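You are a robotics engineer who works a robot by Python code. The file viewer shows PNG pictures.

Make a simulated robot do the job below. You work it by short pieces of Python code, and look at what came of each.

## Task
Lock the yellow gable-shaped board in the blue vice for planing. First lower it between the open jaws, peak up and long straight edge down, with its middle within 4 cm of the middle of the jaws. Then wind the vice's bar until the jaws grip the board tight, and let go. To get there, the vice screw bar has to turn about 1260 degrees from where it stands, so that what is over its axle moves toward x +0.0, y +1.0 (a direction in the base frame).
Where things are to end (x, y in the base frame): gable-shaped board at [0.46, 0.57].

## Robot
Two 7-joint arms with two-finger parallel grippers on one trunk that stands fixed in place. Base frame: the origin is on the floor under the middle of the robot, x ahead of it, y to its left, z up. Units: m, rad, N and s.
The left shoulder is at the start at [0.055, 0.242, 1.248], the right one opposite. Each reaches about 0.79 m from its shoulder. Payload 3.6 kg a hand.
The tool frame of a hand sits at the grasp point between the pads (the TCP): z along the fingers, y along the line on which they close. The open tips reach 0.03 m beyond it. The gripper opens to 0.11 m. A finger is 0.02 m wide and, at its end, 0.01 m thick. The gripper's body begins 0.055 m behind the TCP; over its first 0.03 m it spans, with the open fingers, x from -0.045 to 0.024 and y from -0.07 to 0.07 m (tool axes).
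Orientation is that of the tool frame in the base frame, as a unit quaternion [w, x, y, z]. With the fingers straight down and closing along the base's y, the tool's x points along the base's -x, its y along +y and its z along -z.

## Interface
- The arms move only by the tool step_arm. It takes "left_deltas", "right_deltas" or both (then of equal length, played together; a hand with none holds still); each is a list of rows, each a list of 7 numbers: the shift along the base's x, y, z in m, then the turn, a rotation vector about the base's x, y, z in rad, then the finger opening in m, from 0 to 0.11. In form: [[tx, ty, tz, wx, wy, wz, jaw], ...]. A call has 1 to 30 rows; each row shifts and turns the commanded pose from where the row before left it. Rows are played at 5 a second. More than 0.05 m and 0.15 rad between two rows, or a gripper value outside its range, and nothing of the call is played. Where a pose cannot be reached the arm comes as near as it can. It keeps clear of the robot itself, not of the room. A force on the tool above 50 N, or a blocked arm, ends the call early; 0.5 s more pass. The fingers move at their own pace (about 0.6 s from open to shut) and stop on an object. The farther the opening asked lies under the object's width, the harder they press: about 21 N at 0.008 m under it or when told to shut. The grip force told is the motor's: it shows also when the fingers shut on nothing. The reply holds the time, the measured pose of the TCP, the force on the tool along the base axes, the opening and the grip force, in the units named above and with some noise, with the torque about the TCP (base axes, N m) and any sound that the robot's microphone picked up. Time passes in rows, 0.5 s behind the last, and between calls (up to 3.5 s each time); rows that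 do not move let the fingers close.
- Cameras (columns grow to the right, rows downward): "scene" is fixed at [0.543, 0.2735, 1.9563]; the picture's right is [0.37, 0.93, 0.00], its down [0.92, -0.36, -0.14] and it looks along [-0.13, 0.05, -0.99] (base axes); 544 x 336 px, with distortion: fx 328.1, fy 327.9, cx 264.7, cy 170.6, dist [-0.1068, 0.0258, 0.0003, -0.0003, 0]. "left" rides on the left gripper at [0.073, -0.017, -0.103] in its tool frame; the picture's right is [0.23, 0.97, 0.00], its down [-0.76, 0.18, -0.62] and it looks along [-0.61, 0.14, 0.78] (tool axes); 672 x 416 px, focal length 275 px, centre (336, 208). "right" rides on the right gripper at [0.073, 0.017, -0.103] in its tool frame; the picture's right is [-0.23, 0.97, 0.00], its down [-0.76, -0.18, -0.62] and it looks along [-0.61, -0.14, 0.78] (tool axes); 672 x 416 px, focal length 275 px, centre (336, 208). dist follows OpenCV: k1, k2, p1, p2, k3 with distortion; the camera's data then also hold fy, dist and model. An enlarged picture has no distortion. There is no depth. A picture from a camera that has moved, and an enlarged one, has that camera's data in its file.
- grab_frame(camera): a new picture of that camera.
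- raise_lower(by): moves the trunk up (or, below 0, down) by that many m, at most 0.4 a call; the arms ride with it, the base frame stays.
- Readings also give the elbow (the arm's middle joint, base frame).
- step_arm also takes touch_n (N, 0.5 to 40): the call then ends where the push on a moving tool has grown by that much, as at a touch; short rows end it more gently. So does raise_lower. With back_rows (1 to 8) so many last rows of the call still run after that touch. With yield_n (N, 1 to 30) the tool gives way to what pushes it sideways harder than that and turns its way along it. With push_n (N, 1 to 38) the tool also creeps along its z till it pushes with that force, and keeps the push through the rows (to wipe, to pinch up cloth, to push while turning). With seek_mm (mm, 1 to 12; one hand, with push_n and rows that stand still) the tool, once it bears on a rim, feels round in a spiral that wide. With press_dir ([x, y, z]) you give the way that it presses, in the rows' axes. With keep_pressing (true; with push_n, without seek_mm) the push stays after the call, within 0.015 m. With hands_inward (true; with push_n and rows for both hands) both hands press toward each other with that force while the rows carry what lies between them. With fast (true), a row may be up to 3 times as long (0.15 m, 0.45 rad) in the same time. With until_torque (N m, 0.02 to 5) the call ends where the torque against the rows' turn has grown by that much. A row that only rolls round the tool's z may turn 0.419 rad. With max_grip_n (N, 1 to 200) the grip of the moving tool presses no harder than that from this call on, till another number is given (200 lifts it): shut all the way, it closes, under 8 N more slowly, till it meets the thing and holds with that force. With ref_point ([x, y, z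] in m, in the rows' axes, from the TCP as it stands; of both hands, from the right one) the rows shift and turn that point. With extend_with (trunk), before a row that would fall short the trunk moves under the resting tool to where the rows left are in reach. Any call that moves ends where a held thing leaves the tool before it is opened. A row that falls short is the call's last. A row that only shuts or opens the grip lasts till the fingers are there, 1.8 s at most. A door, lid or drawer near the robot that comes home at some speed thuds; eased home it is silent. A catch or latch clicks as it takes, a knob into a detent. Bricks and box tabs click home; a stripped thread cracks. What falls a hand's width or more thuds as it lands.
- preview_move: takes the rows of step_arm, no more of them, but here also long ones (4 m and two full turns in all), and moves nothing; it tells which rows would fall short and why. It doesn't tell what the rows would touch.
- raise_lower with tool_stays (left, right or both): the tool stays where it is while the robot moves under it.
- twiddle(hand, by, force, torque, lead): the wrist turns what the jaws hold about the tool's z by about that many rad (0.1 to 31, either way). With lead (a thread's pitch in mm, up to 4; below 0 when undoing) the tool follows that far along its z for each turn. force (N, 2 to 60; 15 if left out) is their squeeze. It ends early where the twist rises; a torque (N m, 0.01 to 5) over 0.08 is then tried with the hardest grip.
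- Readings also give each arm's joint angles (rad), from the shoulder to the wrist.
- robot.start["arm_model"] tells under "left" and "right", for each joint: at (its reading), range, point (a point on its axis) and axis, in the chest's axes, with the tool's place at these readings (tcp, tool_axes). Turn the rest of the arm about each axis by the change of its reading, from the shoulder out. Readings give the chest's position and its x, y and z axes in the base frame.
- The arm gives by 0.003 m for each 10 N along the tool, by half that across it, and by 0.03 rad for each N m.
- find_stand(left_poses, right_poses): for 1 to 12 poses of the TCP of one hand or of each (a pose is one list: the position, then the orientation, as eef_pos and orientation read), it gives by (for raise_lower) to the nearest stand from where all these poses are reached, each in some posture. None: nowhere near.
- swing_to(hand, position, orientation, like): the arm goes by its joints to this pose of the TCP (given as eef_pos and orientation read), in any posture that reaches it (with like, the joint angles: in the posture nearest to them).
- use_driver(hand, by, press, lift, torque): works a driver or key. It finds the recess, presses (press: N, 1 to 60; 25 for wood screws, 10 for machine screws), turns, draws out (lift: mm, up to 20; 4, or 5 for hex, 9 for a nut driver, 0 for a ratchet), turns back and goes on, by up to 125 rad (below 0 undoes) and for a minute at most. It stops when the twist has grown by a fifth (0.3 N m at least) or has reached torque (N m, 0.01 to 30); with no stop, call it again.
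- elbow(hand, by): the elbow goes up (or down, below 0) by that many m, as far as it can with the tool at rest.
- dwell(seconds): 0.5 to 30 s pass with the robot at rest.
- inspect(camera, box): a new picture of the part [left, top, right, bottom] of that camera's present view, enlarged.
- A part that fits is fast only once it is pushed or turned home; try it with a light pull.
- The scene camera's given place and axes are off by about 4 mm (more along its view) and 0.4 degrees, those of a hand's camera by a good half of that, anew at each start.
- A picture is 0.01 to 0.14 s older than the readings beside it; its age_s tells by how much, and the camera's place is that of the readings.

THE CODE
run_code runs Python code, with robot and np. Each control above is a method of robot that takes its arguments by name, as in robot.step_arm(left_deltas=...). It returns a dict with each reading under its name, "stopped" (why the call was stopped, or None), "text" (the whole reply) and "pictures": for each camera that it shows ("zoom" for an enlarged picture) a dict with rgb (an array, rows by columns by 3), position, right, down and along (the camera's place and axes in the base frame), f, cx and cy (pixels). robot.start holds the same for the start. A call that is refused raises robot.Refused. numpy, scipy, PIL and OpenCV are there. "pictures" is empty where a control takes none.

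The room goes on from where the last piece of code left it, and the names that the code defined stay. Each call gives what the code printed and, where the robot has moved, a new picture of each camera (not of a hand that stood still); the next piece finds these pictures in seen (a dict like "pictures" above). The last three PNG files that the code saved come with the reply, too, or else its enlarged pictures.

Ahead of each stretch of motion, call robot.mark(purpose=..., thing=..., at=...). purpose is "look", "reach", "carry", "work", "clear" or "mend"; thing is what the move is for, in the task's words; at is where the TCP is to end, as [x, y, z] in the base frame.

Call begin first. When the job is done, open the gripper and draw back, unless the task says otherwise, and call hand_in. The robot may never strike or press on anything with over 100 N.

Request:
begin()

```text
The code runs in /workdir/runs/start0.
time: 0.0
left_eef_pos: [0.3118, 0.3845, 1.1634]
left_orientation: [0.001, -0.001, 1.0, 0.0]
left_ft_force: [-0.6, -0.4, 0.5]
left_torque: [-0.01, -0.01, -0.03]
left_gripper_width: 0.1099
left_grasp_force: 0.1
left_joint angles: [1.035, 1.489, -0.506, 2.251, 2.812, -2.515, 1.778]
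left_elbow: [0.1038, 0.5512, 1.2452]
right_eef_pos: [0.439, 0.0077, 1.2204]
right_orientation: [0.001, -0.001, 1.0, -0.001]
right_ft_force: [-0.4, -0.5, -0.6]
right_torque: [-0.01, 0.03, 0.0]
right_gripper_width: 0.1099
right_grasp_force: 0.1
right_joint angles: [2.222, 0.147, -1.777, 1.464, -1.6, 1.852, -2.482]
right_elbow: [0.325, -0.2594, 1.4087]
trunk travel left (down, up): [-0.363, 0.4]
chest position: [0.0357, -0.0014, 1.2496]
chest axes: [[0.9952, 0.0004, -0.0974], [-0.0004, 1.0, -0.0002], [0.0974, 0.0002, 0.9952]]
at 0 s; pictures: scene, right, left
```

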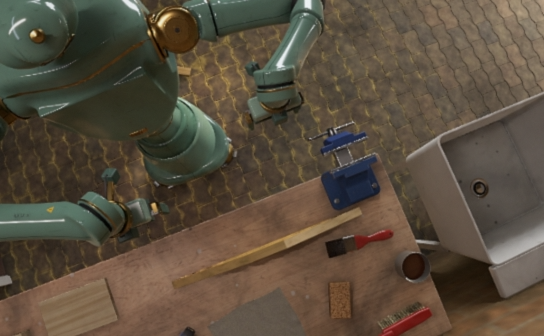

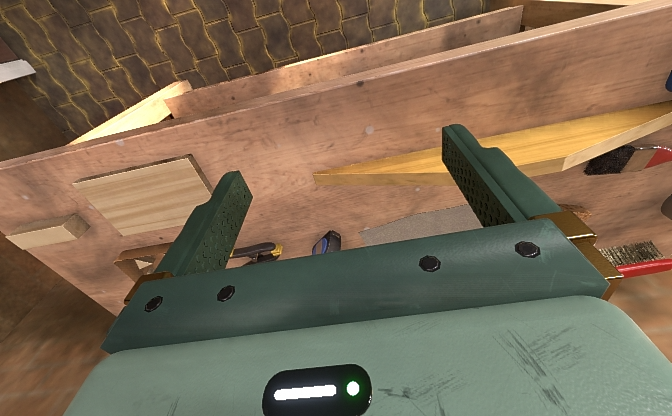

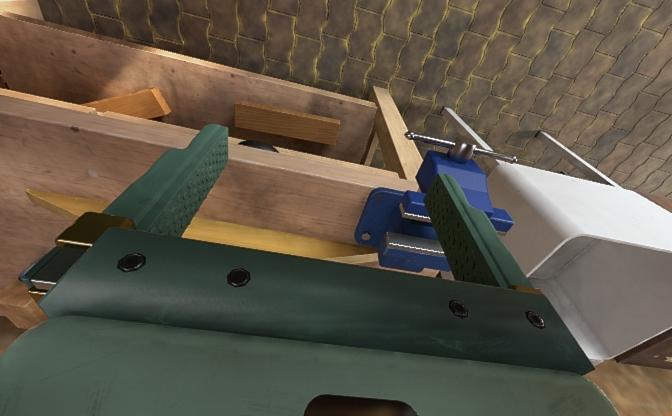

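```python
import numpy as np, json
from PIL import Image
s=robot.start
print(s.keys())
for k,p in s['pictures'].items():
    print(k,{a:(b if a!='rgb' else b.shape) for a,b in p.items()})
print(s['arm_model'])
r=robot.inspect(camera='scene',box=[290,105,400,215])
print(r.keys()); print(r['text'])
z=r['pictures']['zoom']; print({a:(b if a!='rgb' else b.shape) for a,b in z.items()})
```

```text
dict_keys(['stopped', 'text', 'time', 'left_eef_pos', 'left_orientation', 'left_ft_force', 'left_torque', 'left_gripper_width', 'left_grasp_force', 'left_joint angles', 'left_elbow', 'right_eef_pos', 'right_orientation', 'right_ft_force', 'right_torque', 'right_gripper_width', 'right_grasp_force', 'right_joint angles', 'right_elbow', 'trunk travel left (down, up)', 'chest position', 'chest axes', 'pictures', 'arm_model'])
scene {'position': array([0.543 , 0.2735, 1.9563]), 'right': array([0.3684, 0.9297, 0.    ]), 'down': array([ 0.9204, -0.3647, -0.1406]), 'along': array([-0.1307,  0.0518, -0.9901]), 'f': 328.1, 'cx': 264.7, 'cy': 170.6, 'fy': 327.9, 'dist': array([-0.1068,  0.0258,  0.0003, -0.0003,  0.    ]), 'model': 'radial', 'age_s': 0.056, 'rgb': (336, 544, 3)}
right {'position': array([0.3663, 0.0251, 1.3242]), 'right': array([2.269e-01, 9.740e-01, 4.000e-04]), 'down': array([ 0.7614, -0.1777,  0.6234]), 'along': array([ 0.6072, -0.1412, -0.7819]), 'f': 275.1, 'cx': 336.0, 'cy': 208.0, 'age_s': 0.023, 'rgb': (416, 672, 3)}
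left {'position': array([0.2395, 0.368 , 1.2666]), 'right': array([-0.2291,  0.9733,  0.0012]), 'down': array([0.7619, 0.1786, 0.6226]), 'along': array([ 0.6058,  0.1436, -0.7825]), 'f': 275.1, 'cx': 336.0, 'cy': 208.0, 'age_s': 0.053, 'rgb': (416, 672, 3)}
{'left': {'at': [1.0355, 1.48824, -0.50615, 2.25095, 2.81085, -2.51467, 1.77832], 'range': [[-1.15192, 2.96706], [-0.40143, 2.56563], [-2.56563, 2.56563], [0.03491, 2.51327], [-2.86234, 2.86234], [-2.86234, 2.86234], [-3.00197, 3.00197]], 'point': [[0.0194, 0.1734, 0.0003], [0.0194, 0.2415, 0.0003], [0.0261, 0.3347, -0.0036], [0.0667, 0.5512, 0.002], [0.1417, 0.5125, 0.049], [0.2642, 0.3836, 0.1312], [0.2695, 0.3836, 0.0765]], 'axis': [[0.0, -1.0, -0.0002], [0.5098, -0.0002, 0.8603], [-0.0709, -0.9966, 0.0418], [0.5028, -0.0719, -0.8614], [-0.6252, 0.6579, -0.4199], [-0.8923, 0.1772, 0.4152], [-0.0975, -0.0003, 0.9952]], 'slides': [False, False, False, False, False, False, False], 'tcp': [0.2827, 0.3837, -0.0579], 'tool_axes': [[-0.9952, -0.0014, -0.0975], [-0.0014, 1.0, 0.0002], [0.0975, 0.0003, -0.9952]]}, 'right': {'at': [2.2225, 0.14696, -1.77622, 1.46433, -1.60029, 1.85197, -2.48133], 'range': [[-1.15192, 2.96706], [-0.40143, 2.56563], [-2.56563, 2.56563], [0.03491, 2.51327], [-2.86234, 2.86234], [-2.86234, 2.86234], [-3.00197, 3.00197]], 'point': [[0.0195, -0.1739, 0.0002], [0.0195, -0.242, 0.0002], [0.093, -0.2557, 0.0564], [0.2717, -0.2594, 0.1853], [0.3232, -0.1794, 0.2019], [0.3859, 0.0062, 0.1998], [0.3912, 0.0062, 0.1451]], 'axis': [[0.0, -1.0, -0.0002], [0.6068, 0.0002, -0.7948], [0.7863, -0.1465, 0.6003], [-0.5704, 0.2015, 0.7963], [0.3199, 0.9474, -0.0107], [-0.4803, 0.6839, -0.5492], [0.0973, 0.0004, -0.9953]], 'slides': [False, False, False, False, False, False, False], 'tcp': [0.4044, 0.0062, 0.0107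], 'tool_axes': [[-0.9953, -0.0005, -0.0973], [-0.0005, 1.0, 0.0003], [0.0973, 0.0004, -0.9953]]}}
dict_keys(['stopped', 'text', '2.96 times; it has an f, cx and cy of its own', 'pictures'])
2.96 times; it has an f, cx and cy of its own
{'position': array([0.543 , 0.2735, 1.9563]), 'right': array([0.3684, 0.9297, 0.    ]), 'down': array([ 0.9204, -0.3647, -0.1406]), 'along': array([-0.1307,  0.0518, -0.9901]), 'f': 970.2, 'cx': 29.7, 'cy': 198.7, 'age_s': 0.056, 'rgb': (333, 544, 3)}
at 0 s; pictures: 002_zoom.png
```

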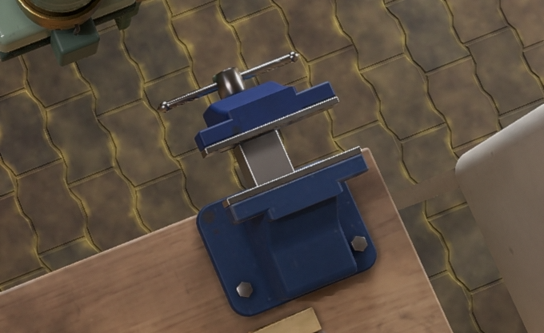

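```python
Z={}
def zoom(name,cam,box):
    r=robot.inspect(camera=cam,box=box); z=r['pictures']['zoom']; Z[name]=z
    print(name,z['rgb'].shape,z['f'],z['cx'],z['cy']); return z
zoom('s_board','scene',[160,190,380,300])
zoom('s_vice','scene',[300,115,385,167])
zoom('l_vice','left',[380,110,540,210])
```

```text
s_board (333, 544, 3) 788.5 258.3 -17.4
s_vice (333, 544, 3) 2049.3 -221.1 354.5
l_vice (416, 672, 3) 1144.3 -179.8 407.7
at 0 s; pictures: 003_zoom.png, 004_zoom.png, 005_zoom.png
```

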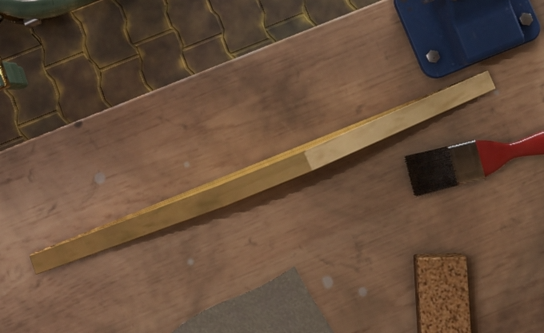

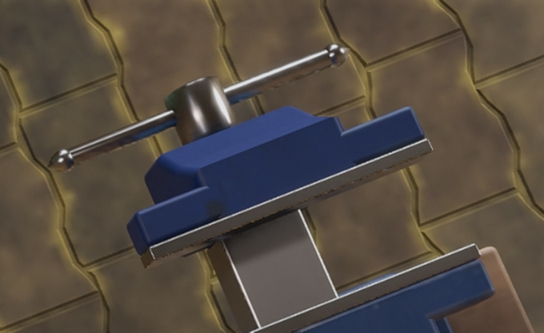

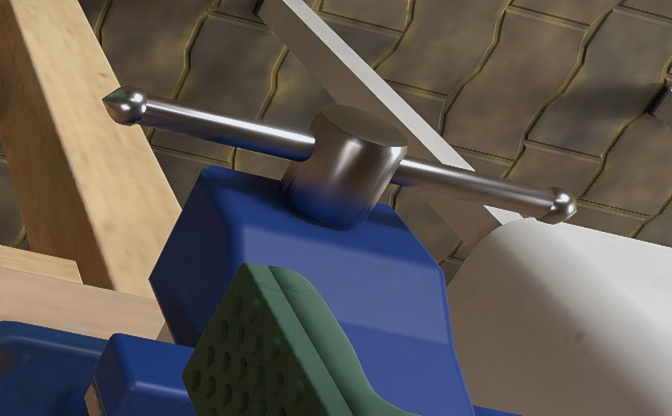

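```python
import cv2
def ray(p,u,v):
    if 'dist' in p and p.get('dist') is not None:
        K=np.array([[p['f'],0,p['cx']],[0,p.get('fy',p['f']),p['cy']],[0,0,1.]])
        x,y=cv2.undistortPoints(np.array([[[u,v]]],float),K,np.array(p['dist']))[0,0]
    else:
        x=(u-p['cx'])/p['f']; y=(v-p['cy'])/p['f']
    d=np.array(p['along'])+x*np.array(p['right'])+y*np.array(p['down'])
    return np.array(p['position']),d/np.linalg.norm(d)
def tri(*obs):
    A=np.zeros((3,3));b=np.zeros(3);R=[]
    for p,u,v in obs:
        o,d=ray(p,u,v);M=np.eye(3)-np.outer(d,d);A+=M;b+=M@o;R.append((o,M))
    X=np.linalg.solve(A,b)
    return X.round(4),[round(float(np.linalg.norm(M@(X-o))),4) for o,M in R]
def onz(p,u,v,z):
    o,d=ray(p,u,v);return (o+d*(z-o[2])/d[2]).round(4)
def proj(p,X):
    q=np.array(X)-np.array(p['position']);x=q@p['right']/(q@p['along']);y=q@p['down']/(q@p['along'])
    if 'dist' in p and p.get('dist') is not None:
        k1,k2,p1,p2,k3=p['dist'];r2=x*x+y*y;c=1+k1*r2+k2*r2*r2+k3*r2**3
        x,y=x*c+2*p1*x*y+p2*(r2+2*x*x),y*c+p1*(r2+2*y*y)+2*p2*x*y
    return np.array([p['cx']+p['f']*x,p['cy']+p.get('fy',p['f'])*y])
print('ball -y',tri((Z['s_vice'],62,160),(Z['l_vice'],127,105)))
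print('ball +y',tri((Z['s_vice'],338,55),(Z['l_vice'],558,206)))
zoom('l_jaw','left',[345,170,525,282])
zoom('r_board1','right',[300,130,460,230])
zoom('r_board2','right',[512,90,672,190])
```

```text
ball -y (array([0.3656, 0.5008, 0.9177]), [0.0011, 0.0011])
ball +y (array([0.3665, 0.658 , 0.9171]), [0.0, 0.0])
l_jaw (416, 672, 3) 1021.7 -31.7 141.1
r_board1 (416, 672, 3) 1144.3 153.0 324.5
r_board2 (416, 672, 3) 1144.3 -725.8 490.9
at 0 s; pictures: 006_zoom.png, 007_zoom.png, 008_zoom.png
```

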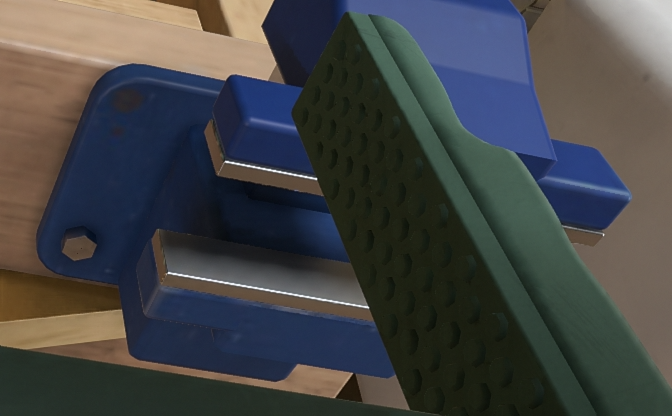

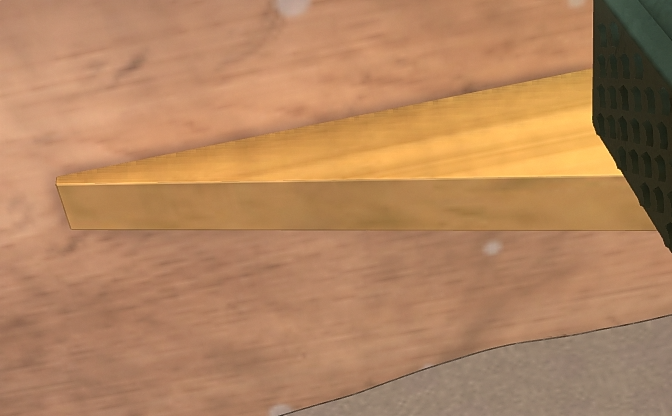

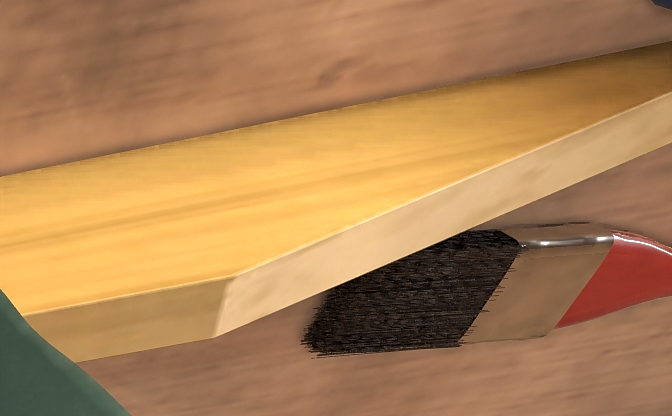

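```python
zoom('s_b1','scene',[160,255,250,310])
zoom('s_b2','scene',[275,200,370,258])
zoom('s_jaw','scene',[305,135,395,190])
```

```text
s_b1 (333, 544, 3) 1864.9 620.2 -483.8
s_b2 (333, 544, 3) 1830.6 -56.3 -164.5
s_jaw (333, 544, 3) 1931.9 -238.0 215.2
at 0 s; pictures: 009_zoom.png, 010_zoom.png, 011_zoom.png
```

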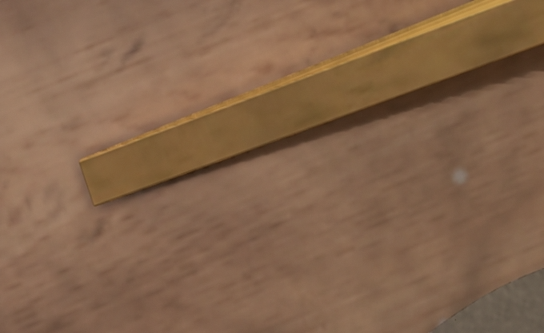

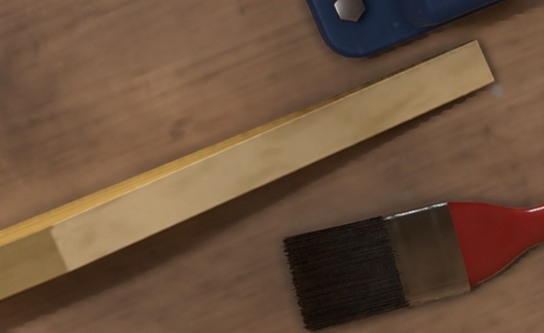

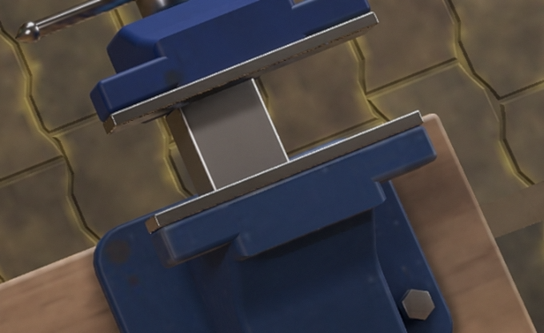

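```python
print('board -y end near',tri((Z['s_b1'],80,161),(Z['r_board1'],57,185)))
print('board -y end far',tri((Z['s_b1'],94,205),(Z['r_board1'],71,229)))
print('peak near',tri((Z['s_b2'],51,227),(Z['r_board2'],229,277)))
print('peak far',tri((Z['s_b2'],68,272),(Z['r_board2'],215,337)))
for z in (0.82,0.83,0.84,0.85):
    print(z,'+y end',onz(Z['s_b2'],476,40,z),onz(Z['s_b2'],494,81,z))
print('fixed jaw top inner -y',tri((Z['s_jaw'],155,215),(Z['l_jaw'],167,273)))
print('fixed jaw top back -y',tri((Z['s_jaw'],160,227),(Z['l_jaw'],162,286)))
print('mov jaw top inner -y',tri((Z['s_jaw'],116,126),(Z['l_jaw'],218,175)))
print('mov jaw top back -y',tri((Z['s_jaw'],111,115),(Z['l_jaw'],224,160)))
print('mov jaw top inner +y',tri((Z['s_jaw'],378,22),(Z['l_jaw'],595,245)))
print('bolt',tri((robot.start['pictures']['scene'],337.3,200.6),(Z['l_jaw'],78,244)))
for z in (0.98,0.99,1.0):
    print(z,'fixed',onz(Z['s_jaw'],155,215,z),onz(Z['s_jaw'],419,111,z),'mov',onz(Z['s_jaw'],116,126,z),onz(Z['s_jaw'],378,22,z))
```

```text
board -y end near (array([ 0.6268, -0.0824,  0.8743]), [0.002, 0.002])
board -y end far (array([ 0.652 , -0.083 ,  0.8737]), [0.0021, 0.0021])
peak near (array([0.6263, 0.3022, 0.9695]), [0.002, 0.002])
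peak far (array([0.6505, 0.3022, 0.9712]), [0.0027, 0.0027])
0.82 +y end [0.6325 0.5914 0.82  ] [0.6595 0.5915 0.82  ]
0.83 +y end [0.6317 0.5886 0.83  ] [0.6585 0.5887 0.83  ]
0.84 +y end [0.6309 0.5858 0.84  ] [0.6575 0.5859 0.84  ]
0.85 +y end [0.6302 0.583  0.85  ] [0.6565 0.5831 0.85  ]
fixed jaw top inner -y (array([0.4895, 0.5046, 1.0006]), [0.0015, 0.0015])
fixed jaw top back -y (array([0.4959, 0.5046, 1.0011]), [0.0013, 0.0013])
mov jaw top inner -y (array([0.4406, 0.5047, 1.0002]), [0.0011, 0.0011])
mov jaw top back -y (array([0.4344, 0.5047, 0.9994]), [0.0012, 0.0012])
mov jaw top inner +y (array([0.4403, 0.6497, 1.0006]), [0.0006, 0.0006])
bolt (array([0.5817, 0.5094, 0.8924]), [0.003, 0.003])
0.98 fixed [0.4879 0.5111 0.98  ] [0.4883 0.6587 0.98  ] mov [0.4381 0.5107 0.98  ] [0.4377 0.6583 0.98  ]
0.99 fixed [0.4885 0.5087 0.99  ] [0.4889 0.6547 0.99  ] mov [0.4392 0.5083 0.99  ] [0.4388 0.6544 0.99  ]
1.0 fixed [0.4891 0.5062 1.    ] [0.4894 0.6508 1.    ] mov [0.4402 0.5059 1.    ] [0.4399 0.6504 1.    ]
at 0 s; pictures: none, as the robot has not moved
```

```python
from scipy.spatial.transform import Rotation as Rot
for z in (0.93,0.94,0.95,0.96):
    print(z,'slide',onz(Z['s_jaw'],183,108,z),onz(Z['s_jaw'],216,190,z),onz(Z['s_jaw'],255,79,z),onz(Z['s_jaw'],289,161,z))
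print('+y end',onz(Z['s_b2'],476,40,.874),onz(Z['s_b2'],494,81,.874))
print('-y end',onz(Z['s_b1'],80,161,.874),onz(Z['s_b1'],94,205,.874))
print('peak',onz(Z['s_b2'],51,227,.97),onz(Z['s_b2'],68,272,.97))
print('bench edge',onz(Z['s_jaw'],0,281,.87),onz(Z['s_jaw'],436,114,.87))
def onplane(p,u,v,ax,val):
    o,d=ray(p,u,v);return (o+d*(val-o[ax])/d[ax]).round(4)
print('hub end centre',onplane(Z['l_vice'],362,126,2,.9174),onplane(Z['l_vice'],362,126,1,.5794))
print('body front top',onplane(Z['s_vice'],160,155,2,.95),onplane(Z['s_vice'],285,107,2,.95))
print('body front corners',tri((Z['s_vice'],162,155),(Z['l_vice'],238,229)),tri((Z['s_vice'],287,107),(Z['l_vice'],443,267)))
def Rq(q): return Rot.from_quat([q[1],q[2],q[3],q[0]])
def qR(R):
    x,y,z,w=R.as_quat();return [w,x,y,z]
def Raxes(x,z):
    x=np.array(x,float);z=np.array(z,float);z/=np.linalg.norm(z);x-=z*(x@z);x/=np.linalg.norm(x)
    return Rot.from_matrix(np.c_[x,np.cross(z,x),z])
for nm,x in (('cam -y',[0,-1,0]),('cam +y',[0,1,0])):
    q=qR(Raxes(x,[0,0,-1]))
    print(nm,robot.find_stand(left_poses=[[.639,.265,.96]+q,[.639,.265,1.12]+q,[.47,.58,1.12]+q,[.47,.58,1.035]+q])['text'])
for nm,x in (('cam -y',[0,-1,0]),('cam +y',[0,1,0]),('cam up',[0,0,1]),('cam down',[0,0,-1])):
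    q=qR(Raxes(x,[1,0,0]))
    print(nm,robot.find_stand(left_poses=[[.345,.579+.06*np.sin(a),.917+.06*np.cos(a)]+q for a in np.arange(8)*np.pi/4])['text'])
```

```text
0.93 slide [0.437  0.5604 0.93  ] [0.4847 0.5591 0.93  ] [0.4366 0.6031 0.93  ] [0.4847 0.602  0.93  ]
0.94 slide [0.438  0.5576 0.94  ] [0.4853 0.5563 0.94  ] [0.4377 0.5999 0.94  ] [0.4853 0.5988 0.94  ]
0.95 slide [0.439  0.5548 0.95  ] [0.4858 0.5536 0.95  ] [0.4387 0.5966 0.95  ] [0.4858 0.5956 0.95  ]
0.96 slide [0.4401 0.5521 0.96  ] [0.4864 0.5508 0.96  ] [0.4398 0.5934 0.96  ] [0.4864 0.5924 0.96  ]
+y end [0.6283 0.5763 0.874 ] [0.654  0.5764 0.874 ]
-y end [ 0.6272 -0.0845  0.874 ] [ 0.6524 -0.0851  0.874 ]
peak [0.6278 0.3009 0.97  ] [0.6526 0.3004 0.97  ]
bench edge [0.4841 0.4416 0.87  ] [0.4873 0.7104 0.87  ]
hub end centre [0.3552 0.5773 0.9174] [0.3563 0.5794 0.9139]
body front top [0.3866 0.5417 0.95  ] [0.387 0.61  0.95 ]
body front corners (array([0.3868, 0.5424, 0.9444]), [0.0017, 0.0017]) (array([0.386 , 0.6138, 0.9423]), [0.0003, 0.0003])
cam -y by: None
cam +y by: None
cam -y by: -0.1
cam +y by: -0.1
cam up by: -0.1
cam down by: -0.1
at 0 s; pictures: scene
```

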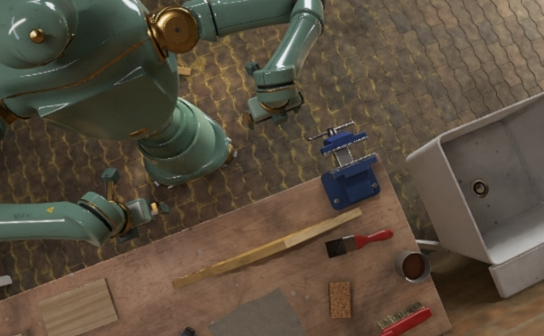

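```python
for nm,x in (('cam -y',[0,-1,0]),('cam +y',[0,1,0])):
    q=qR(Raxes(x,[0,0,-1]))
    for P in ([.639,.265,.96],[.639,.265,1.0],[.639,.265,1.12],[.55,.265,1.12],[.47,.58,1.12],[.47,.58,1.035]):
        print(nm,P,robot.find_stand(left_poses=[P+q])['text'])
AM=robot.start['arm_model']['left']
def fk_chest(q,AM=AM,allpts=False):
    R=np.eye(3);t=np.zeros(3);pts=[];axs=[]
    for i in range(7):
        a=np.array(AM['axis'][i]);a=a/np.linalg.norm(a);p=np.array(AM['point'][i])
        pts.append(R@p+t);axs.append(R@a)
        Ri=Rot.from_rotvec(a*(q[i]-AM['at'][i])).as_matrix()
        t=t+R@(p-Ri@p);R=R@Ri
    P=R@np.array(AM['tcp'])+t;T=R@np.array(AM['tool_axes']).T
    return (P,T,np.array(pts),np.array(axs))
def fk(q,chest):
    c,C=chest;P,T,pts,axs=fk_chest(q)
    return C@P+c,C@T,pts@C.T+c,axs@C.T
def chest_of(r): return np.array(r['chest position']),np.array(r['chest axes']).T
ch0=chest_of(robot.start)
print(fk(robot.start['left_joint angles'],ch0)[:3])
p0=np.array(robot.start['left_eef_pos'])
for sgn in (1,-1):
    print(robot.preview_move(left_deltas=[list(np.array([.639,.265,1.02])-p0)+[0,0,sgn*np.pi/2,.07],[0,0,-.06,0,0,0,.07]])['text'])
```

```text
cam -y [0.639, 0.265, 0.96] by: -0.3
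cam -y [0.639, 0.265, 1.0] by: -0.2
cam -y [0.639, 0.265, 1.12] by: None
cam -y [0.55, 0.265, 1.12] by: -0.1
cam -y [0.47, 0.58, 1.12] by: 0.0
cam -y [0.47, 0.58, 1.035] by: -0.1
cam +y [0.639, 0.265, 0.96] by: -0.3
cam +y [0.639, 0.265, 1.0] by: -0.2
cam +y [0.639, 0.265, 1.12] by: None
cam +y [0.55, 0.265, 1.12] by: -0.1
cam +y [0.47, 0.58, 1.12] by: 0.0
cam +y [0.47, 0.58, 1.035] by: -0.1
(array([0.31099266, 0.38249744, 1.1643362 ]), array([[-9.99919064e-01, -1.45292694e-03, -9.45253173e-04],
       [-1.49686577e-03,  1.00000001e+00,  1.16620849e-04],
       [ 9.45479480e-04,  1.13629395e-04, -9.99919160e-01]]), array([[0.05496674, 0.17200782, 1.24797432],
       [0.05493949, 0.24010782, 1.2479607 ],
       [0.06113081, 0.33331557, 1.24344696],
       [0.10186106, 0.54985751, 1.24510317],
       [0.18113025, 0.51122431, 1.28453502],
       [0.31119832, 0.3824323 , 1.35433034],
       [0.31108769, 0.3824222 , 1.29937676]]))
every row is in reach
every row is in reach
at 0 s; pictures: scene
```

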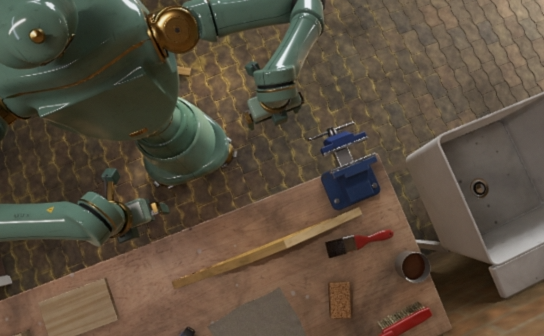

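```python
lo=np.array(AM['range'])[:,0];hi=np.array(AM['range'])[:,1]
def ik(q,P,T,chest,it=60,null=0.02):
    q=np.array(q,float)
    for k in range(it):
        p,t,pts,axs=fk(q,chest)
        e=np.r_[P-p,Rot.from_matrix(T@t.T).as_rotvec()*.3]
        J=np.vstack([np.cross(axs,p-pts).T,axs.T*.3])
        Jp=J.T@np.linalg.inv(J@J.T+1e-4*np.eye(6))
        dq=Jp@e
        if k<5: dq+=(np.eye(7)-Jp@J)@(-(q-(lo+hi)/2)/(hi-lo)*4)*null
        q=np.clip(q+np.clip(dq,-.15,.15),lo+.02,hi-.02)
        if k>5 and np.linalg.norm(e)<2e-4:break
    return q,np.linalg.norm(e),np.linalg.svd(J)[1][-1]
def sim(q,poses,chest,show=True):
    p,t,_,_=fk(q,chest);R=Rot.from_matrix(t)
    for P,R1 in poses:
        P=np.array(P,float);w=(R1*R.inv()).as_rotvec();n=max(1,int(np.ceil(max(np.linalg.norm(P-p)/.02,np.linalg.norm(w)/.08))))
        em=0;sm=9
        for i in range(1,n+1):
            q,e,s=ik(q,p+(P-p)*i/n,(Rot.from_rotvec(w*i/n)*R).as_matrix(),chest);em=max(e,em);sm=min(sm,s)
        if show: print(np.round(P,3),q.round(2),round(em,4),round(sm,3),'elbow',fk(q,chest)[2][3].round(2))
        p=P;R=R1
    return q
def longrows(p,R,poses,jaw):
    rows=[]
    for P,R1 in poses:
        rows.append(list(np.array(P)-p)+list((R1*R.inv()).as_rotvec())+[jaw]);p=np.array(P);R=R1
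    return rows
q0=np.array(robot.start['left_joint angles']);R0=Rq(robot.start['left_orientation'])
for nm,x in (('cam -y',[0,-1,0]),('cam +y',[0,1,0])):
    Rg=Raxes(x,[0,0,-1]);Rc=Raxes(x,[1,0,0])
    poses=[([.639,.265,1.02],Rg),([.639,.265,.96],Rg),([.62,.265,1.05],Rg),([.57,.265,1.115],Rg),([.47,.58,1.115],Rg),([.47,.58,1.035],Rg),([.47,.58,1.1],Rg),([.33,.58,1.08],Raxes(x,[1,0,-1])),([.32,.579,.977],Rc)]
    poses+=[([.345,.579+.06*np.sin(a),.917+.06*np.cos(a)],Rc) for a in np.arange(9)*np.pi/4]
    print(nm);sim(q0,poses,ch0)
    print(robot.preview_move(left_deltas=longrows(p0,R0,poses,.05))['text'])
```

```text
cam -y
[0.639 0.265 1.02 ] [ 1.49  0.34 -1.21  0.67  1.89 -1.98  2.51] 0.0 0.043 elbow [0.35 0.32 1.21]
[0.639 0.265 0.96 ] [ 1.35  0.27 -0.98  0.56  1.6  -1.9   2.38] 0.0 0.036 elbow [0.35 0.3  1.17]
[0.62  0.265 1.05 ] [ 1.37  0.37 -0.82  0.9   1.8  -2.34  2.77] 0.0 0.045 elbow [0.35 0.33 1.18]
[0.57  0.265 1.115] [ 1.63  0.64 -1.32  1.26  2.27 -2.24  2.98] 0.0002 0.072 elbow [0.32 0.4  1.25]
[0.47  0.58  1.115] [ 1.53  1.2  -1.14  1.12  2.22 -2.29  2.29] 0.0 0.091 elbow [0.19 0.52 1.24]
[0.47  0.58  1.035] [ 1.24  1.19 -0.99  1.14  2.04 -2.05  2.15] 0.0 0.09 elbow [0.19 0.52 1.2 ]
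[0.47 0.58 1.1 ] [ 1.38  1.18 -0.96  1.13  2.17 -2.31  2.3 ] 0.0 0.089 elbow [0.2  0.52 1.22]
[0.33 0.58 1.08] [ 1.08  2.14 -1.4   2.02  2.07 -0.43  1.36] 0.0 0.052 elbow [-0.06  0.52  1.33]
[0.32  0.579 0.977] [ 2.5   2.55 -2.42  1.7   2.84 -0.64 -0.16] 0.0235 0.043 elbow [-0.1   0.43  1.05]
[0.345 0.579 0.977] [ 2.56  2.55 -2.47  1.67  2.84 -0.58 -0.18] 0.0124 0.101 elbow [-0.08  0.43  1.04]
[0.345 0.621 0.959] [ 2.7   2.55 -2.42  1.45  2.76 -0.79 -0.04] 0.0002 0.092 elbow [-0.05  0.43  1.02]
[0.345 0.639 0.917] [ 2.83  2.55 -2.46  1.2   2.81 -0.97 -0.1 ] 0.0003 0.081 elbow [-0.02  0.43  1.01]
[0.345 0.621 0.875] [ 2.89  2.55 -2.52  1.1   2.84 -1.03 -0.21] 0.0258 0.075 elbow [-0.01  0.43  1.01]
[0.345 0.579 0.857] [ 2.83  2.55 -2.55  1.23  2.84 -0.92 -0.32] 0.0772 0.078 elbow [-0.02  0.43  1.01]
[0.345 0.537 0.875] [ 2.71  2.55 -2.55  1.5   2.84 -0.71 -0.4 ] 0.1122 0.088 elbow [-0.05  0.43  1.02]
[0.345 0.519 0.917] [ 2.61  2.55 -2.55  1.71  2.84 -0.55 -0.41] 0.1063 0.098 elbow [-0.07  0.43  1.03]
[0.345 0.537 0.959] [ 2.54  2.55 -2.55  1.77  2.84 -0.5  -0.32] 0.0718 0.102 elbow [-0.09  0.43  1.04]
[0.345 0.579 0.977] [ 2.56  2.55 -2.47  1.67  2.84 -0.58 -0.18] 0.0237 0.101 elbow [-0.08  0.43  1.04]
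left hand would fall short: row 9, 13, 14, 15, 16, 17 (row 9: joint 2, 5 at its end (1 is at the shoulder); short by 0.004 m and 0.035 rad; another posture of the arm reaches the last pose; with extend_with the robot looks for a place from which the rows are in reach)
cam +y
[0.639 0.265 1.02 ] [ 1.4   0.29 -0.88  0.67  1.66 -2.13 -0.6 ] 0.0 0.042 elbow [0.35 0.31 1.19]
[0.639 0.265 0.96 ] [ 1.3   0.22 -0.73  0.56  1.4  -1.98 -0.76] 0.0 0.034 elbow [0.35 0.29 1.16]
[0.62  0.265 1.05 ] [ 1.3   0.29 -0.58  0.9   1.68 -2.5  -0.34] 0.0 0.043 elbow [0.35 0.32 1.16]
[0.57  0.265 1.115] [ 1.46  0.58 -1.    1.26  2.26 -2.54  0.02] 0.0 0.058 elbow [0.33 0.39 1.21]
[0.47  0.58  1.115] [ 1.36  1.15 -0.86  1.12  2.19 -2.43 -0.77] 0.0 0.086 elbow [0.2  0.52 1.22]
[0.47  0.58  1.035] [ 1.08  1.14 -0.71  1.14  1.98 -2.18 -0.94] 0.0 0.085 elbow [0.19 0.51 1.18]
[0.47 0.58 1.1 ] [ 1.25  1.13 -0.73  1.13  2.14 -2.44 -0.77] 0.0 0.084 elbow [0.2  0.51 1.21]
[0.33 0.58 1.08] [ 1.17  2.13 -1.44  2.02  2.01 -0.48 -1.73] 0.0 0.053 elbow [-0.07  0.52  1.32]
[0.32  0.579 0.977] [ 2.6   2.55 -2.34  1.72  2.56 -0.72 -2.98] 0.0615 0.041 elbow [-0.08  0.43  1.04]
[0.345 0.579 0.977] [ 2.67  2.55 -2.38  1.69  2.52 -0.69 -2.98] 0.0542 0.093 elbow [-0.06  0.43  1.03]
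[0.345 0.621 0.959] [ 2.79  2.55 -2.34  1.45  2.56 -0.88 -2.98] 0.0438 0.091 elbow [-0.03  0.43  1.02]
[0.345 0.639 0.917] [ 2.95  2.55 -2.29  1.22  2.53 -1.08 -2.98] 0.0534 0.083 elbow [0.   0.43 1.01]
[0.345 0.621 0.875] [ 2.95  2.55 -2.31  1.14  2.52 -1.13 -2.98] 0.071 0.079 elbow [0.   0.43 1.01]
[0.345 0.579 0.857] [ 2.93  2.55 -2.35  1.33  2.46 -1.02 -2.98] 0.1387 0.082 elbow [0.   0.43 1.01]
[0.345 0.537 0.875] [ 2.81  2.55 -2.45  1.57  2.43 -0.82 -2.98] 0.14 0.09 elbow [-0.03  0.43  1.01]
[0.345 0.519 0.917] [ 2.71  2.55 -2.49  1.75  2.4  -0.66 -2.98] 0.1308 0.089 elbow [-0.05  0.43  1.02]
[0.345 0.537 0.959] [ 2.65  2.55 -2.45  1.8   2.44 -0.61 -2.98] 0.1027 0.089 elbow [-0.06  0.43  1.03]
[0.345 0.579 0.977] [ 2.67  2.55 -2.38  1.69  2.52 -0.69 -2.98] 0.0693 0.091 elbow [-0.06  0.43  1.03]
every row is in reach
at 0 s; pictures: scene
```

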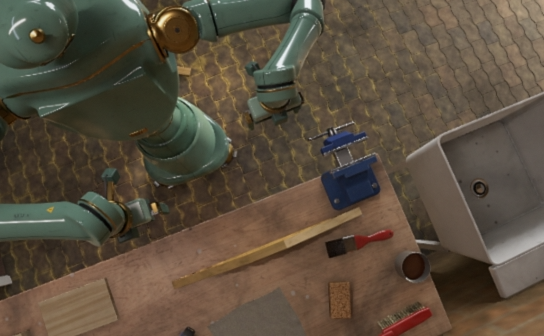

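```python
rng=np.random.default_rng(0)
def sols(P,R,chest,n=80):
    out=[]
    for i in range(n):
        q,e,s=ik(lo+(hi-lo)*rng.random(7),np.array(P),R.as_matrix(),chest,it=120,null=0)
        if e<5e-4: out.append((q,s))
    return out
Rc=Raxes([0,0,1],[1,0,0])
S=sols([.345,.579,.917],Rc,ch0,100)
S.sort(key=lambda a:(a[0][5]>0,a[0][0]))
for q,s in S: print(q.round(2),round(s,3),fk(q,ch0)[2][3].round(2),round(min((q-lo).min(),(hi-q).min()),2))
```

```text
[-0.74  1.19 -0.03  1.47 -1.73 -1.06  0.39] 0.066 [-0.01  0.53  1.15] 0.41
[-0.58  0.72  0.41  1.47 -2.84 -0.69  0.89] 0.092 [-0.07  0.46  1.06] 0.02
[-0.44  0.52  0.61  1.47  2.84 -0.75  1.33] 0.094 [-0.06  0.41  1.01] 0.02
[-0.44  0.52  0.61  1.47  2.84 -0.75  1.33] 0.094 [-0.06  0.41  1.01] 0.02
[-0.32  0.38  0.77  1.47  2.51 -0.89  1.61] 0.092 [-0.04  0.37  0.98] 0.36
[-0.23  0.31  0.87  1.47  2.36 -1.    1.73] 0.092 [-0.02  0.36  0.97] 0.5
[-0.2   1.46 -0.91  1.47 -1.23 -1.43  0.42] 0.094 [0.05 0.55 1.19] 0.95
[-0.07  0.2   1.05  1.47  2.17 -1.23  1.9 ] 0.099 [0.02 0.33 0.95] 0.6
[ 0.17  0.1   1.32  1.47  1.99 -1.58  2.05] 0.112 [0.08 0.3  0.94] 0.5
[ 0.2   1.48 -1.36  1.47 -1.16 -1.49  0.44] 0.105 [0.07 0.55 1.19] 1.04
[ 0.38  1.48 -1.56  1.47 -1.13 -1.52  0.45] 0.104 [0.07 0.55 1.19] 1.01
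[ 0.48  0.08  1.67  1.47  1.86 -2.03  2.19] 0.124 [0.17 0.29 0.96] 0.48
[ 0.49  1.48 -1.69  1.47 -1.11 -1.53  0.45] 0.101 [0.07 0.55 1.19] 0.88
[ 0.51  0.08  1.7   1.47  1.85 -2.07  2.2 ] 0.123 [0.18 0.29 0.96] 0.48
[ 0.53  0.08  1.72  1.47  1.84 -2.1   2.21] 0.123 [0.18 0.29 0.97] 0.48
[ 0.87  0.21  2.11  1.47  1.76 -2.68  2.36] 0.069 [0.25 0.33 1.02] 0.18
[ 0.95  0.26  2.2   1.47  1.77 -2.84  2.42] 0.052 [0.27 0.34 1.04] 0.02
[ 0.95  0.26  2.2   1.47  1.77 -2.84  2.42] 0.052 [0.27 0.34 1.04] 0.02
[ 0.95  0.26  2.2   1.47  1.77 -2.84  2.42] 0.052 [0.27 0.34 1.04] 0.02
[ 0.95  0.26  2.2   1.47  1.77 -2.84  2.42] 0.052 [0.27 0.34 1.04] 0.02
[ 0.95  1.46 -2.2   1.47 -1.03 -1.6   0.48] 0.079 [0.09 0.55 1.2 ] 0.37
[ 1.12  1.44 -2.4   1.47 -0.98 -1.64  0.5 ] 0.067 [0.1  0.55 1.2 ] 0.16
[ 1.13  1.44 -2.41  1.47 -0.98 -1.64  0.5 ] 0.067 [0.1  0.55 1.2 ] 0.15
[ 1.15  1.44 -2.44  1.47 -0.98 -1.65  0.51] 0.066 [0.1  0.55 1.2 ] 0.13
[ 1.24  1.42 -2.55  1.47 -0.94 -1.68  0.52] 0.06 [0.1  0.55 1.2 ] 0.02
[ 1.24  1.42 -2.55  1.47 -0.94 -1.68  0.52] 0.06 [0.1  0.55 1.2 ] 0.02
[ 1.24  1.42 -2.55  1.47 -0.94 -1.68  0.52] 0.06 [0.1  0.55 1.2 ] 0.02
[ 2.69  1.72  2.55  1.47 -1.32 -1.36  0.4 ] 0.075 [0.04 0.55 1.18] 0.02
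[ 2.69  1.72  2.55  1.47 -1.32 -1.36  0.4 ] 0.075 [0.04 0.55 1.18] 0.02
[ 2.69  1.72  2.55  1.47 -1.32 -1.36  0.4 ] 0.075 [0.04 0.55 1.18] 0.02
[ 2.69  1.72  2.55  1.47 -1.32 -1.36  0.4 ] 0.075 [0.04 0.55 1.18] 0.02
[ 2.69  1.72  2.55  1.47 -1.32 -1.36  0.4 ] 0.075 [0.04 0.55 1.18] 0.02
[-0.74  1.16 -0.    1.47  0.81  1.03  2.98] 0.067 [-0.02  0.53  1.14] 0.02
[-0.68  0.92  0.24  1.47  0.43  0.79 -2.98] 0.083 [-0.05  0.49  1.1 ] 0.02
[-0.68  0.92  0.24  1.47  0.43  0.79 -2.98] 0.083 [-0.05  0.49  1.1 ] 0.02
[-0.47  0.56  0.57  1.47 -0.57  0.72 -2.27] 0.091 [-0.06  0.42  1.02] 0.68
[-0.43  0.5   0.63  1.47 -0.73  0.76 -2.17] 0.089 [-0.06  0.41  1.01] 0.72
[-0.39  0.46  0.67  1.47 -0.87  0.8  -2.1 ] 0.087 [-0.05  0.39  1.  ] 0.76
[-0.34  0.4   0.74  1.47 -1.04  0.87 -2.03] 0.086 [-0.04  0.38  0.99] 0.8
[-0.33  0.4   0.75  1.47 -1.06  0.87 -2.02] 0.086 [-0.04  0.38  0.98] 0.8
[-0.2   1.46 -0.9   1.47  1.09  1.43  2.74] 0.094 [0.05 0.55 1.19] 0.26
[-0.13  0.23  0.99  1.47 -1.55  1.16 -1.92] 0.092 [0.   0.33 0.95] 0.63
[-0.12  0.22  1.    1.47 -1.57  1.17 -1.92] 0.092 [0.01 0.33 0.95] 0.63
[-0.08  0.2   1.05  1.47 -1.65  1.23 -1.93] 0.095 [0.02 0.33 0.95] 0.6
[-0.05  0.18  1.08  1.47 -1.71  1.27 -1.93] 0.096 [0.02 0.32 0.95] 0.59
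[-0.03  0.17  1.1   1.47 -1.74  1.3  -1.93] 0.097 [0.03 0.32 0.95] 0.58
[-0.02  0.17  1.12  1.47 -1.76  1.32 -1.94] 0.098 [0.03 0.32 0.95] 0.57
[ 0.03  0.15  1.17  1.47 -1.84  1.38 -1.95] 0.101 [0.05 0.31 0.94] 0.55
[ 0.05  1.47 -1.19  1.47  1.11  1.47  2.72] 0.104 [0.06 0.55 1.19] 0.28
[ 0.1   0.12  1.25  1.47 -1.97  1.49 -1.99] 0.105 [0.07 0.3  0.94] 0.52
[ 0.15  0.11  1.31  1.47 -2.06  1.56 -2.01] 0.108 [0.08 0.3  0.94] 0.51
[ 0.36  0.07  1.54  1.47 -2.42  1.85 -2.18] 0.118 [0.14 0.29 0.95] 0.44
[ 0.38  0.07  1.56  1.47 -2.46  1.89 -2.2 ] 0.119 [0.14 0.29 0.95] 0.4
[ 0.58  0.09  1.78  1.47 -2.84  2.18 -2.44] 0.126 [0.19 0.3  0.97] 0.02
[ 0.58  0.09  1.78  1.47 -2.84  2.18 -2.44] 0.126 [0.19 0.3  0.97] 0.02
[ 0.79  1.47 -2.02  1.47  1.15  1.57  2.68] 0.102 [0.08 0.55 1.2 ] 0.32
[ 0.81  0.17  2.04  1.47  2.84  2.56 -2.88] 0.13 [0.24 0.32 1.01] 0.02
[ 0.81  0.18  2.04  1.47  2.84  2.56 -2.88] 0.13 [0.24 0.32 1.01] 0.02
[ 0.81  0.18  2.04  1.47  2.84  2.56 -2.88] 0.13 [0.24 0.32 1.01] 0.02
[ 1.24  1.42 -2.55  1.47  1.19  1.68  2.65] 0.074 [0.1  0.55 1.2 ] 0.02
[ 1.24  1.42 -2.55  1.47  1.19  1.68  2.65] 0.074 [0.1  0.55 1.2 ] 0.02
[ 1.24  1.42 -2.55  1.47  1.19  1.68  2.65] 0.074 [0.1  0.55 1.2 ] 0.02
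[2.69 1.72 2.55 1.47 1.05 1.36 2.77] 0.078 [0.04 0.55 1.18] 0.02
at 0 s; pictures: none, as the robot has not moved
```

```python
zoom('s_sink','scene',[370,80,544,300])
zoom('l_sink','left',[420,90,672,400])
print(onz(Z['s_vice'],62,160,.917),onz(Z['s_vice'],338,55,.917))
print(onplane(Z['s_jaw'],166,116,1,.5575),onplane(Z['s_jaw'],197,197,1,.5565))
```

```text
s_sink (333, 544, 3) 455.4 113.5 136.6
l_sink (416, 672, 3) 369.1 221.1 158.3
[0.3651 0.5021 0.917 ] [0.3664 0.6581 0.917 ]
[0.4348 0.5575 0.9027] [0.4827 0.5565 0.8987]
at 0 s; pictures: 037_zoom.png, 038_zoom.png
```

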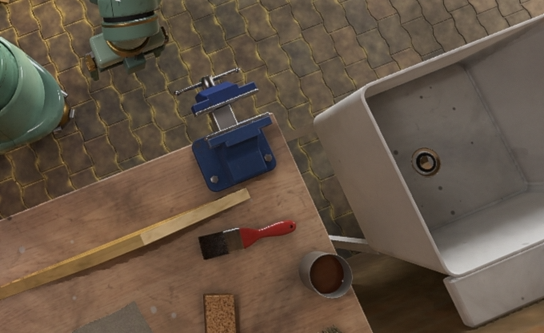

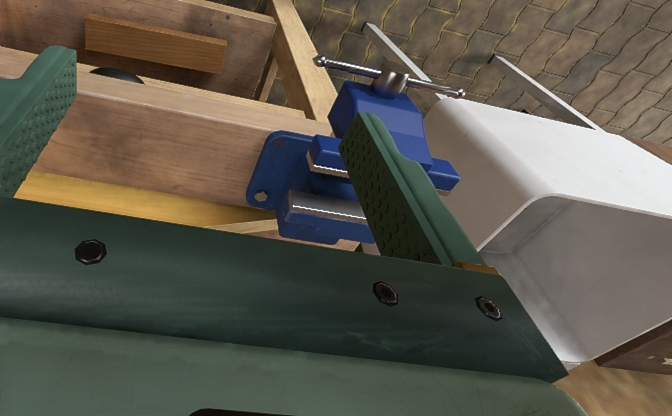

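```python
print('sink corner',tri((Z['s_sink'],362,90),(Z['l_sink'],538,196)))
def minjerk(n):
    t=np.arange(n+1)/n; return 3*t**2-2*t**3
def bez(ctrl,s):
    c=[np.array(a,float) for a in ctrl]
    while len(c)>1: c=[(1-s)*a+s*b for a,b in zip(c[:-1],c[1:])]
    return c[0]
def rows_from(Ps,Rs,Js):
    return [list(map(float,np.r_[Ps[i+1]-Ps[i],(Rs[i+1]*Rs[i].inv()).as_rotvec(),Js[i+1]])) for i in range(len(Ps)-1)]
def path(ctrl,Ra,Rb,ja,jb,n):
    ss=minjerk(n);w=(Rb*Ra.inv()).as_rotvec()
    rows=rows_from([bez(ctrl,s) for s in ss],[Rot.from_rotvec(w*s)*Ra for s in ss],[ja+(jb-ja)*s for s in ss])
    a=np.array(rows);print('max step',np.linalg.norm(a[:,:3],axis=1).max().round(3),np.linalg.norm(a[:,3:6],axis=1).max().round(3))
    return rows
def show(r):
    print('stopped',r['stopped'])
    print('\n'.join(l for l in r['text'].split('\n') if not l.startswith('right_')))
for x in ([0,1,0],[0,-1,0]):
    Rg=Raxes(x,[0,0,-1])
    poses=[([.639,.263,1.03],Rg),([.639,.263,.966],Rg),([.637,.263,1.04],Rg),([.61,.29,1.11],Rg),([.55,.42,1.14],Rg),([.465,.58,1.125],Rg),([.465,.58,1.03],Rg),([.465,.58,1.1],Rg)]
    sim(q0,poses,ch0)
    print(robot.preview_move(left_deltas=longrows(p0,R0,poses,.05))['text'])
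```

```text
sink corner (array([0.5181, 0.9448, 0.854 ]), [0.003, 0.003])
[0.639 0.263 1.03 ] [ 1.42  0.3  -0.89  0.68  1.69 -2.16 -0.58] 0.0 0.042 elbow [0.35 0.31 1.19]
[0.639 0.263 0.966] [ 1.31  0.23 -0.74  0.58  1.43 -2.   -0.74] 0.0 0.036 elbow [0.35 0.29 1.16]
[0.637 0.263 1.04 ] [ 1.35  0.23 -0.57  0.71  1.5  -2.33 -0.53] 0.0 0.04 elbow [0.35 0.3  1.18]
[0.61 0.29 1.11] [ 1.4   0.39 -0.67  0.96  2.   -2.71 -0.14] 0.0 0.045 elbow [0.35 0.34 1.19]
[0.55 0.42 1.14] [ 1.53  0.85 -1.01  1.17  2.3  -2.54 -0.32] 0.0 0.063 elbow [0.28 0.46 1.23]
[0.465 0.58  1.125] [ 1.38  1.17 -0.87  1.14  2.24 -2.47 -0.73] 0.0 0.084 elbow [0.2  0.52 1.23]
[0.465 0.58  1.03 ] [ 1.05  1.16 -0.71  1.16  1.98 -2.15 -0.95] 0.0 0.086 elbow [0.18 0.52 1.18]
[0.465 0.58  1.1  ] [ 1.24  1.16 -0.73  1.16  2.16 -2.43 -0.77] 0.0 0.084 elbow [0.19 0.52 1.21]
every row is in reach
[0.639 0.263 1.03 ] [ 1.51  0.35 -1.23  0.68  1.92 -2.    2.53] 0.0 0.043 elbow [0.36 0.32 1.21]
[0.639 0.263 0.966] [ 1.36  0.27 -1.    0.58  1.63 -1.91  2.4 ] 0.0 0.038 elbow [0.35 0.3  1.17]
[0.637 0.263 1.04 ] [ 1.4   0.29 -0.8   0.71  1.66 -2.24  2.61] 0.0 0.042 elbow [0.35 0.31 1.19]
[0.61 0.29 1.11] [ 1.48  0.46 -0.89  0.95  2.05 -2.5   2.9 ] 0.0 0.052 elbow [0.34 0.36 1.21]
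[0.55 0.42 1.14] [ 1.65  0.88 -1.23  1.17  2.31 -2.36  2.71] 0.0 0.076 elbow [0.27 0.46 1.25]
[0.465 0.58  1.125] [ 1.54  1.21 -1.14  1.14  2.25 -2.33  2.33] 0.0 0.092 elbow [0.19 0.52 1.24]
[0.465 0.58  1.03 ] [ 1.21  1.21 -0.99  1.16  2.04 -2.02  2.15] 0.0 0.091 elbow [0.18 0.52 1.2 ]
[0.465 0.58  1.1  ] [ 1.36  1.2  -0.95  1.16  2.18 -2.31  2.31] 0.0 0.089 elbow [0.19 0.52 1.22]
every row is in reach
at 0 s; pictures: scene
```

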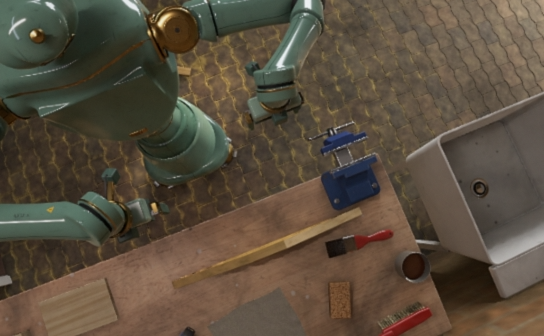

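```python
Rg=Raxes([0,1,0],[0,0,-1])
Ph=np.array([.640,.263,1.025])
rows=path([p0,[.45,.33,1.15],[.63,.268,1.11],Ph],R0,Rg,.11,.065,17)
robot.mark(purpose='reach',thing='yellow gable-shaped board',at=[.640,.263,.966])
r=robot.step_arm(left_deltas=rows);show(r)
```

```text
max step 0.039 0.139
stopped None
time: 3.9
left_eef_pos: [0.6392, 0.2624, 1.0258]
left_orientation: [0.001, 0.709, 0.706, -0.001]
left_ft_force: [0.3, -0.9, 0.9]
left_torque: [0.02, 0.02, 0.01]
left_gripper_width: 0.0671
left_grasp_force: 0.1
left_joint angles: [1.4, 0.29, -0.853, 0.691, 1.663, -2.164, -0.572]
left_elbow: [0.354, 0.3103, 1.1853]
left joints allow a turn about the tool's z of: [2.443, -3.491]
trunk travel left (down, up): [-0.363, 0.4]
chest position: [0.0359, -0.0015, 1.2495]
chest axes: [[0.9952, 0.0, -0.0976], [0.0, 1.0, -0.0002], [0.0976, 0.0002, 0.9952]]
at 4 s; pictures: scene, left
```

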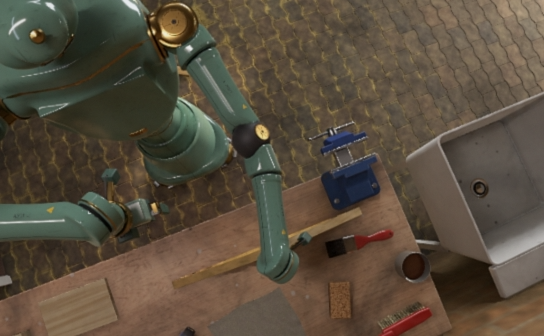

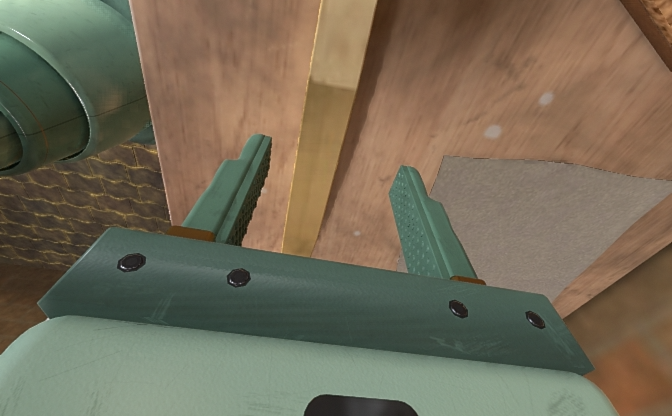

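```python
L1=seen['left']
z=zoom('l_peak','left',[240,40,440,165])
for X in ([.627,.301,.970],[.652,.301,.970],[.627,.263,.9605],[.652,.263,.9605],[.627,.301,.87]):
    print(X,proj(z,X).round(1),proj(L1,X).round(1))
```

```text
l_peak (416, 672, 3) 915.4 322.7 559.1
[0.627, 0.301, 0.97] [303.1  99.8] [330.1  70. ]
[0.652, 0.301, 0.97] [453.6 137.4] [375.3  81.3]
[0.627, 0.263, 0.9605] [262.2 299.5] [317.8 130. ]
[0.652, 0.263, 0.9605] [387.9 326.8] [355.6 138.2]
[0.627, 0.301, 0.87] [309.2   4.3] [331.9  41.3]
at 4 s; pictures: 044_zoom.png
```

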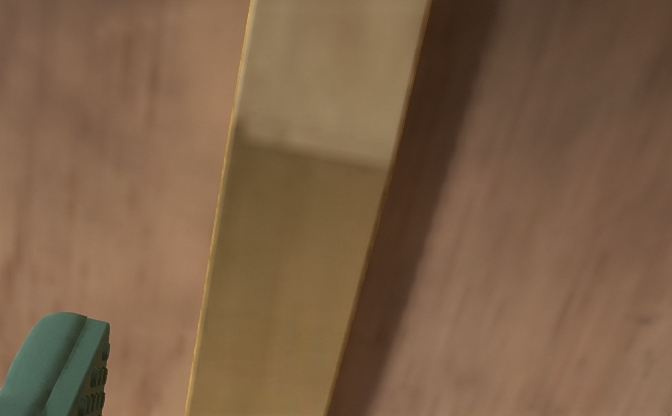

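```python
print(tri((Z['l_peak'],231,132),(Z['r_board2'],229,277)),tri((Z['l_peak'],392,168),(Z['r_board2'],215,337)))
print(onz(Z['l_peak'],231,132,.975),onz(Z['l_peak'],392,168,.975))
print(L1['position'],L1['age_s'])
zoom('l_spots','left',[420,70,600,180])
zoom('s_spots','scene',[225,275,320,333])
r2=robot.grab_frame(camera='right');R1=r2['pictures']['right']
zoom('r_spots','right',[400,160,560,260])
```

```text
(array([0.6173, 0.2959, 0.9793]), [0.0003, 0.0003]) (array([0.6419, 0.2969, 0.9798]), [0.0004, 0.0004])
[0.6168 0.295  0.975 ] [0.6429 0.2955 0.975 ]
[0.6222 0.3346 1.1288] 0.035
l_spots (416, 672, 3) 1026.9 -313.6 517.9
s_spots (333, 544, 3) 1771.0 228.1 -570.2
r_spots (416, 672, 3) 1144.3 -263.0 199.7
at 4 s; pictures: 045_zoom.png, 046_zoom.png, 048_zoom.png
```

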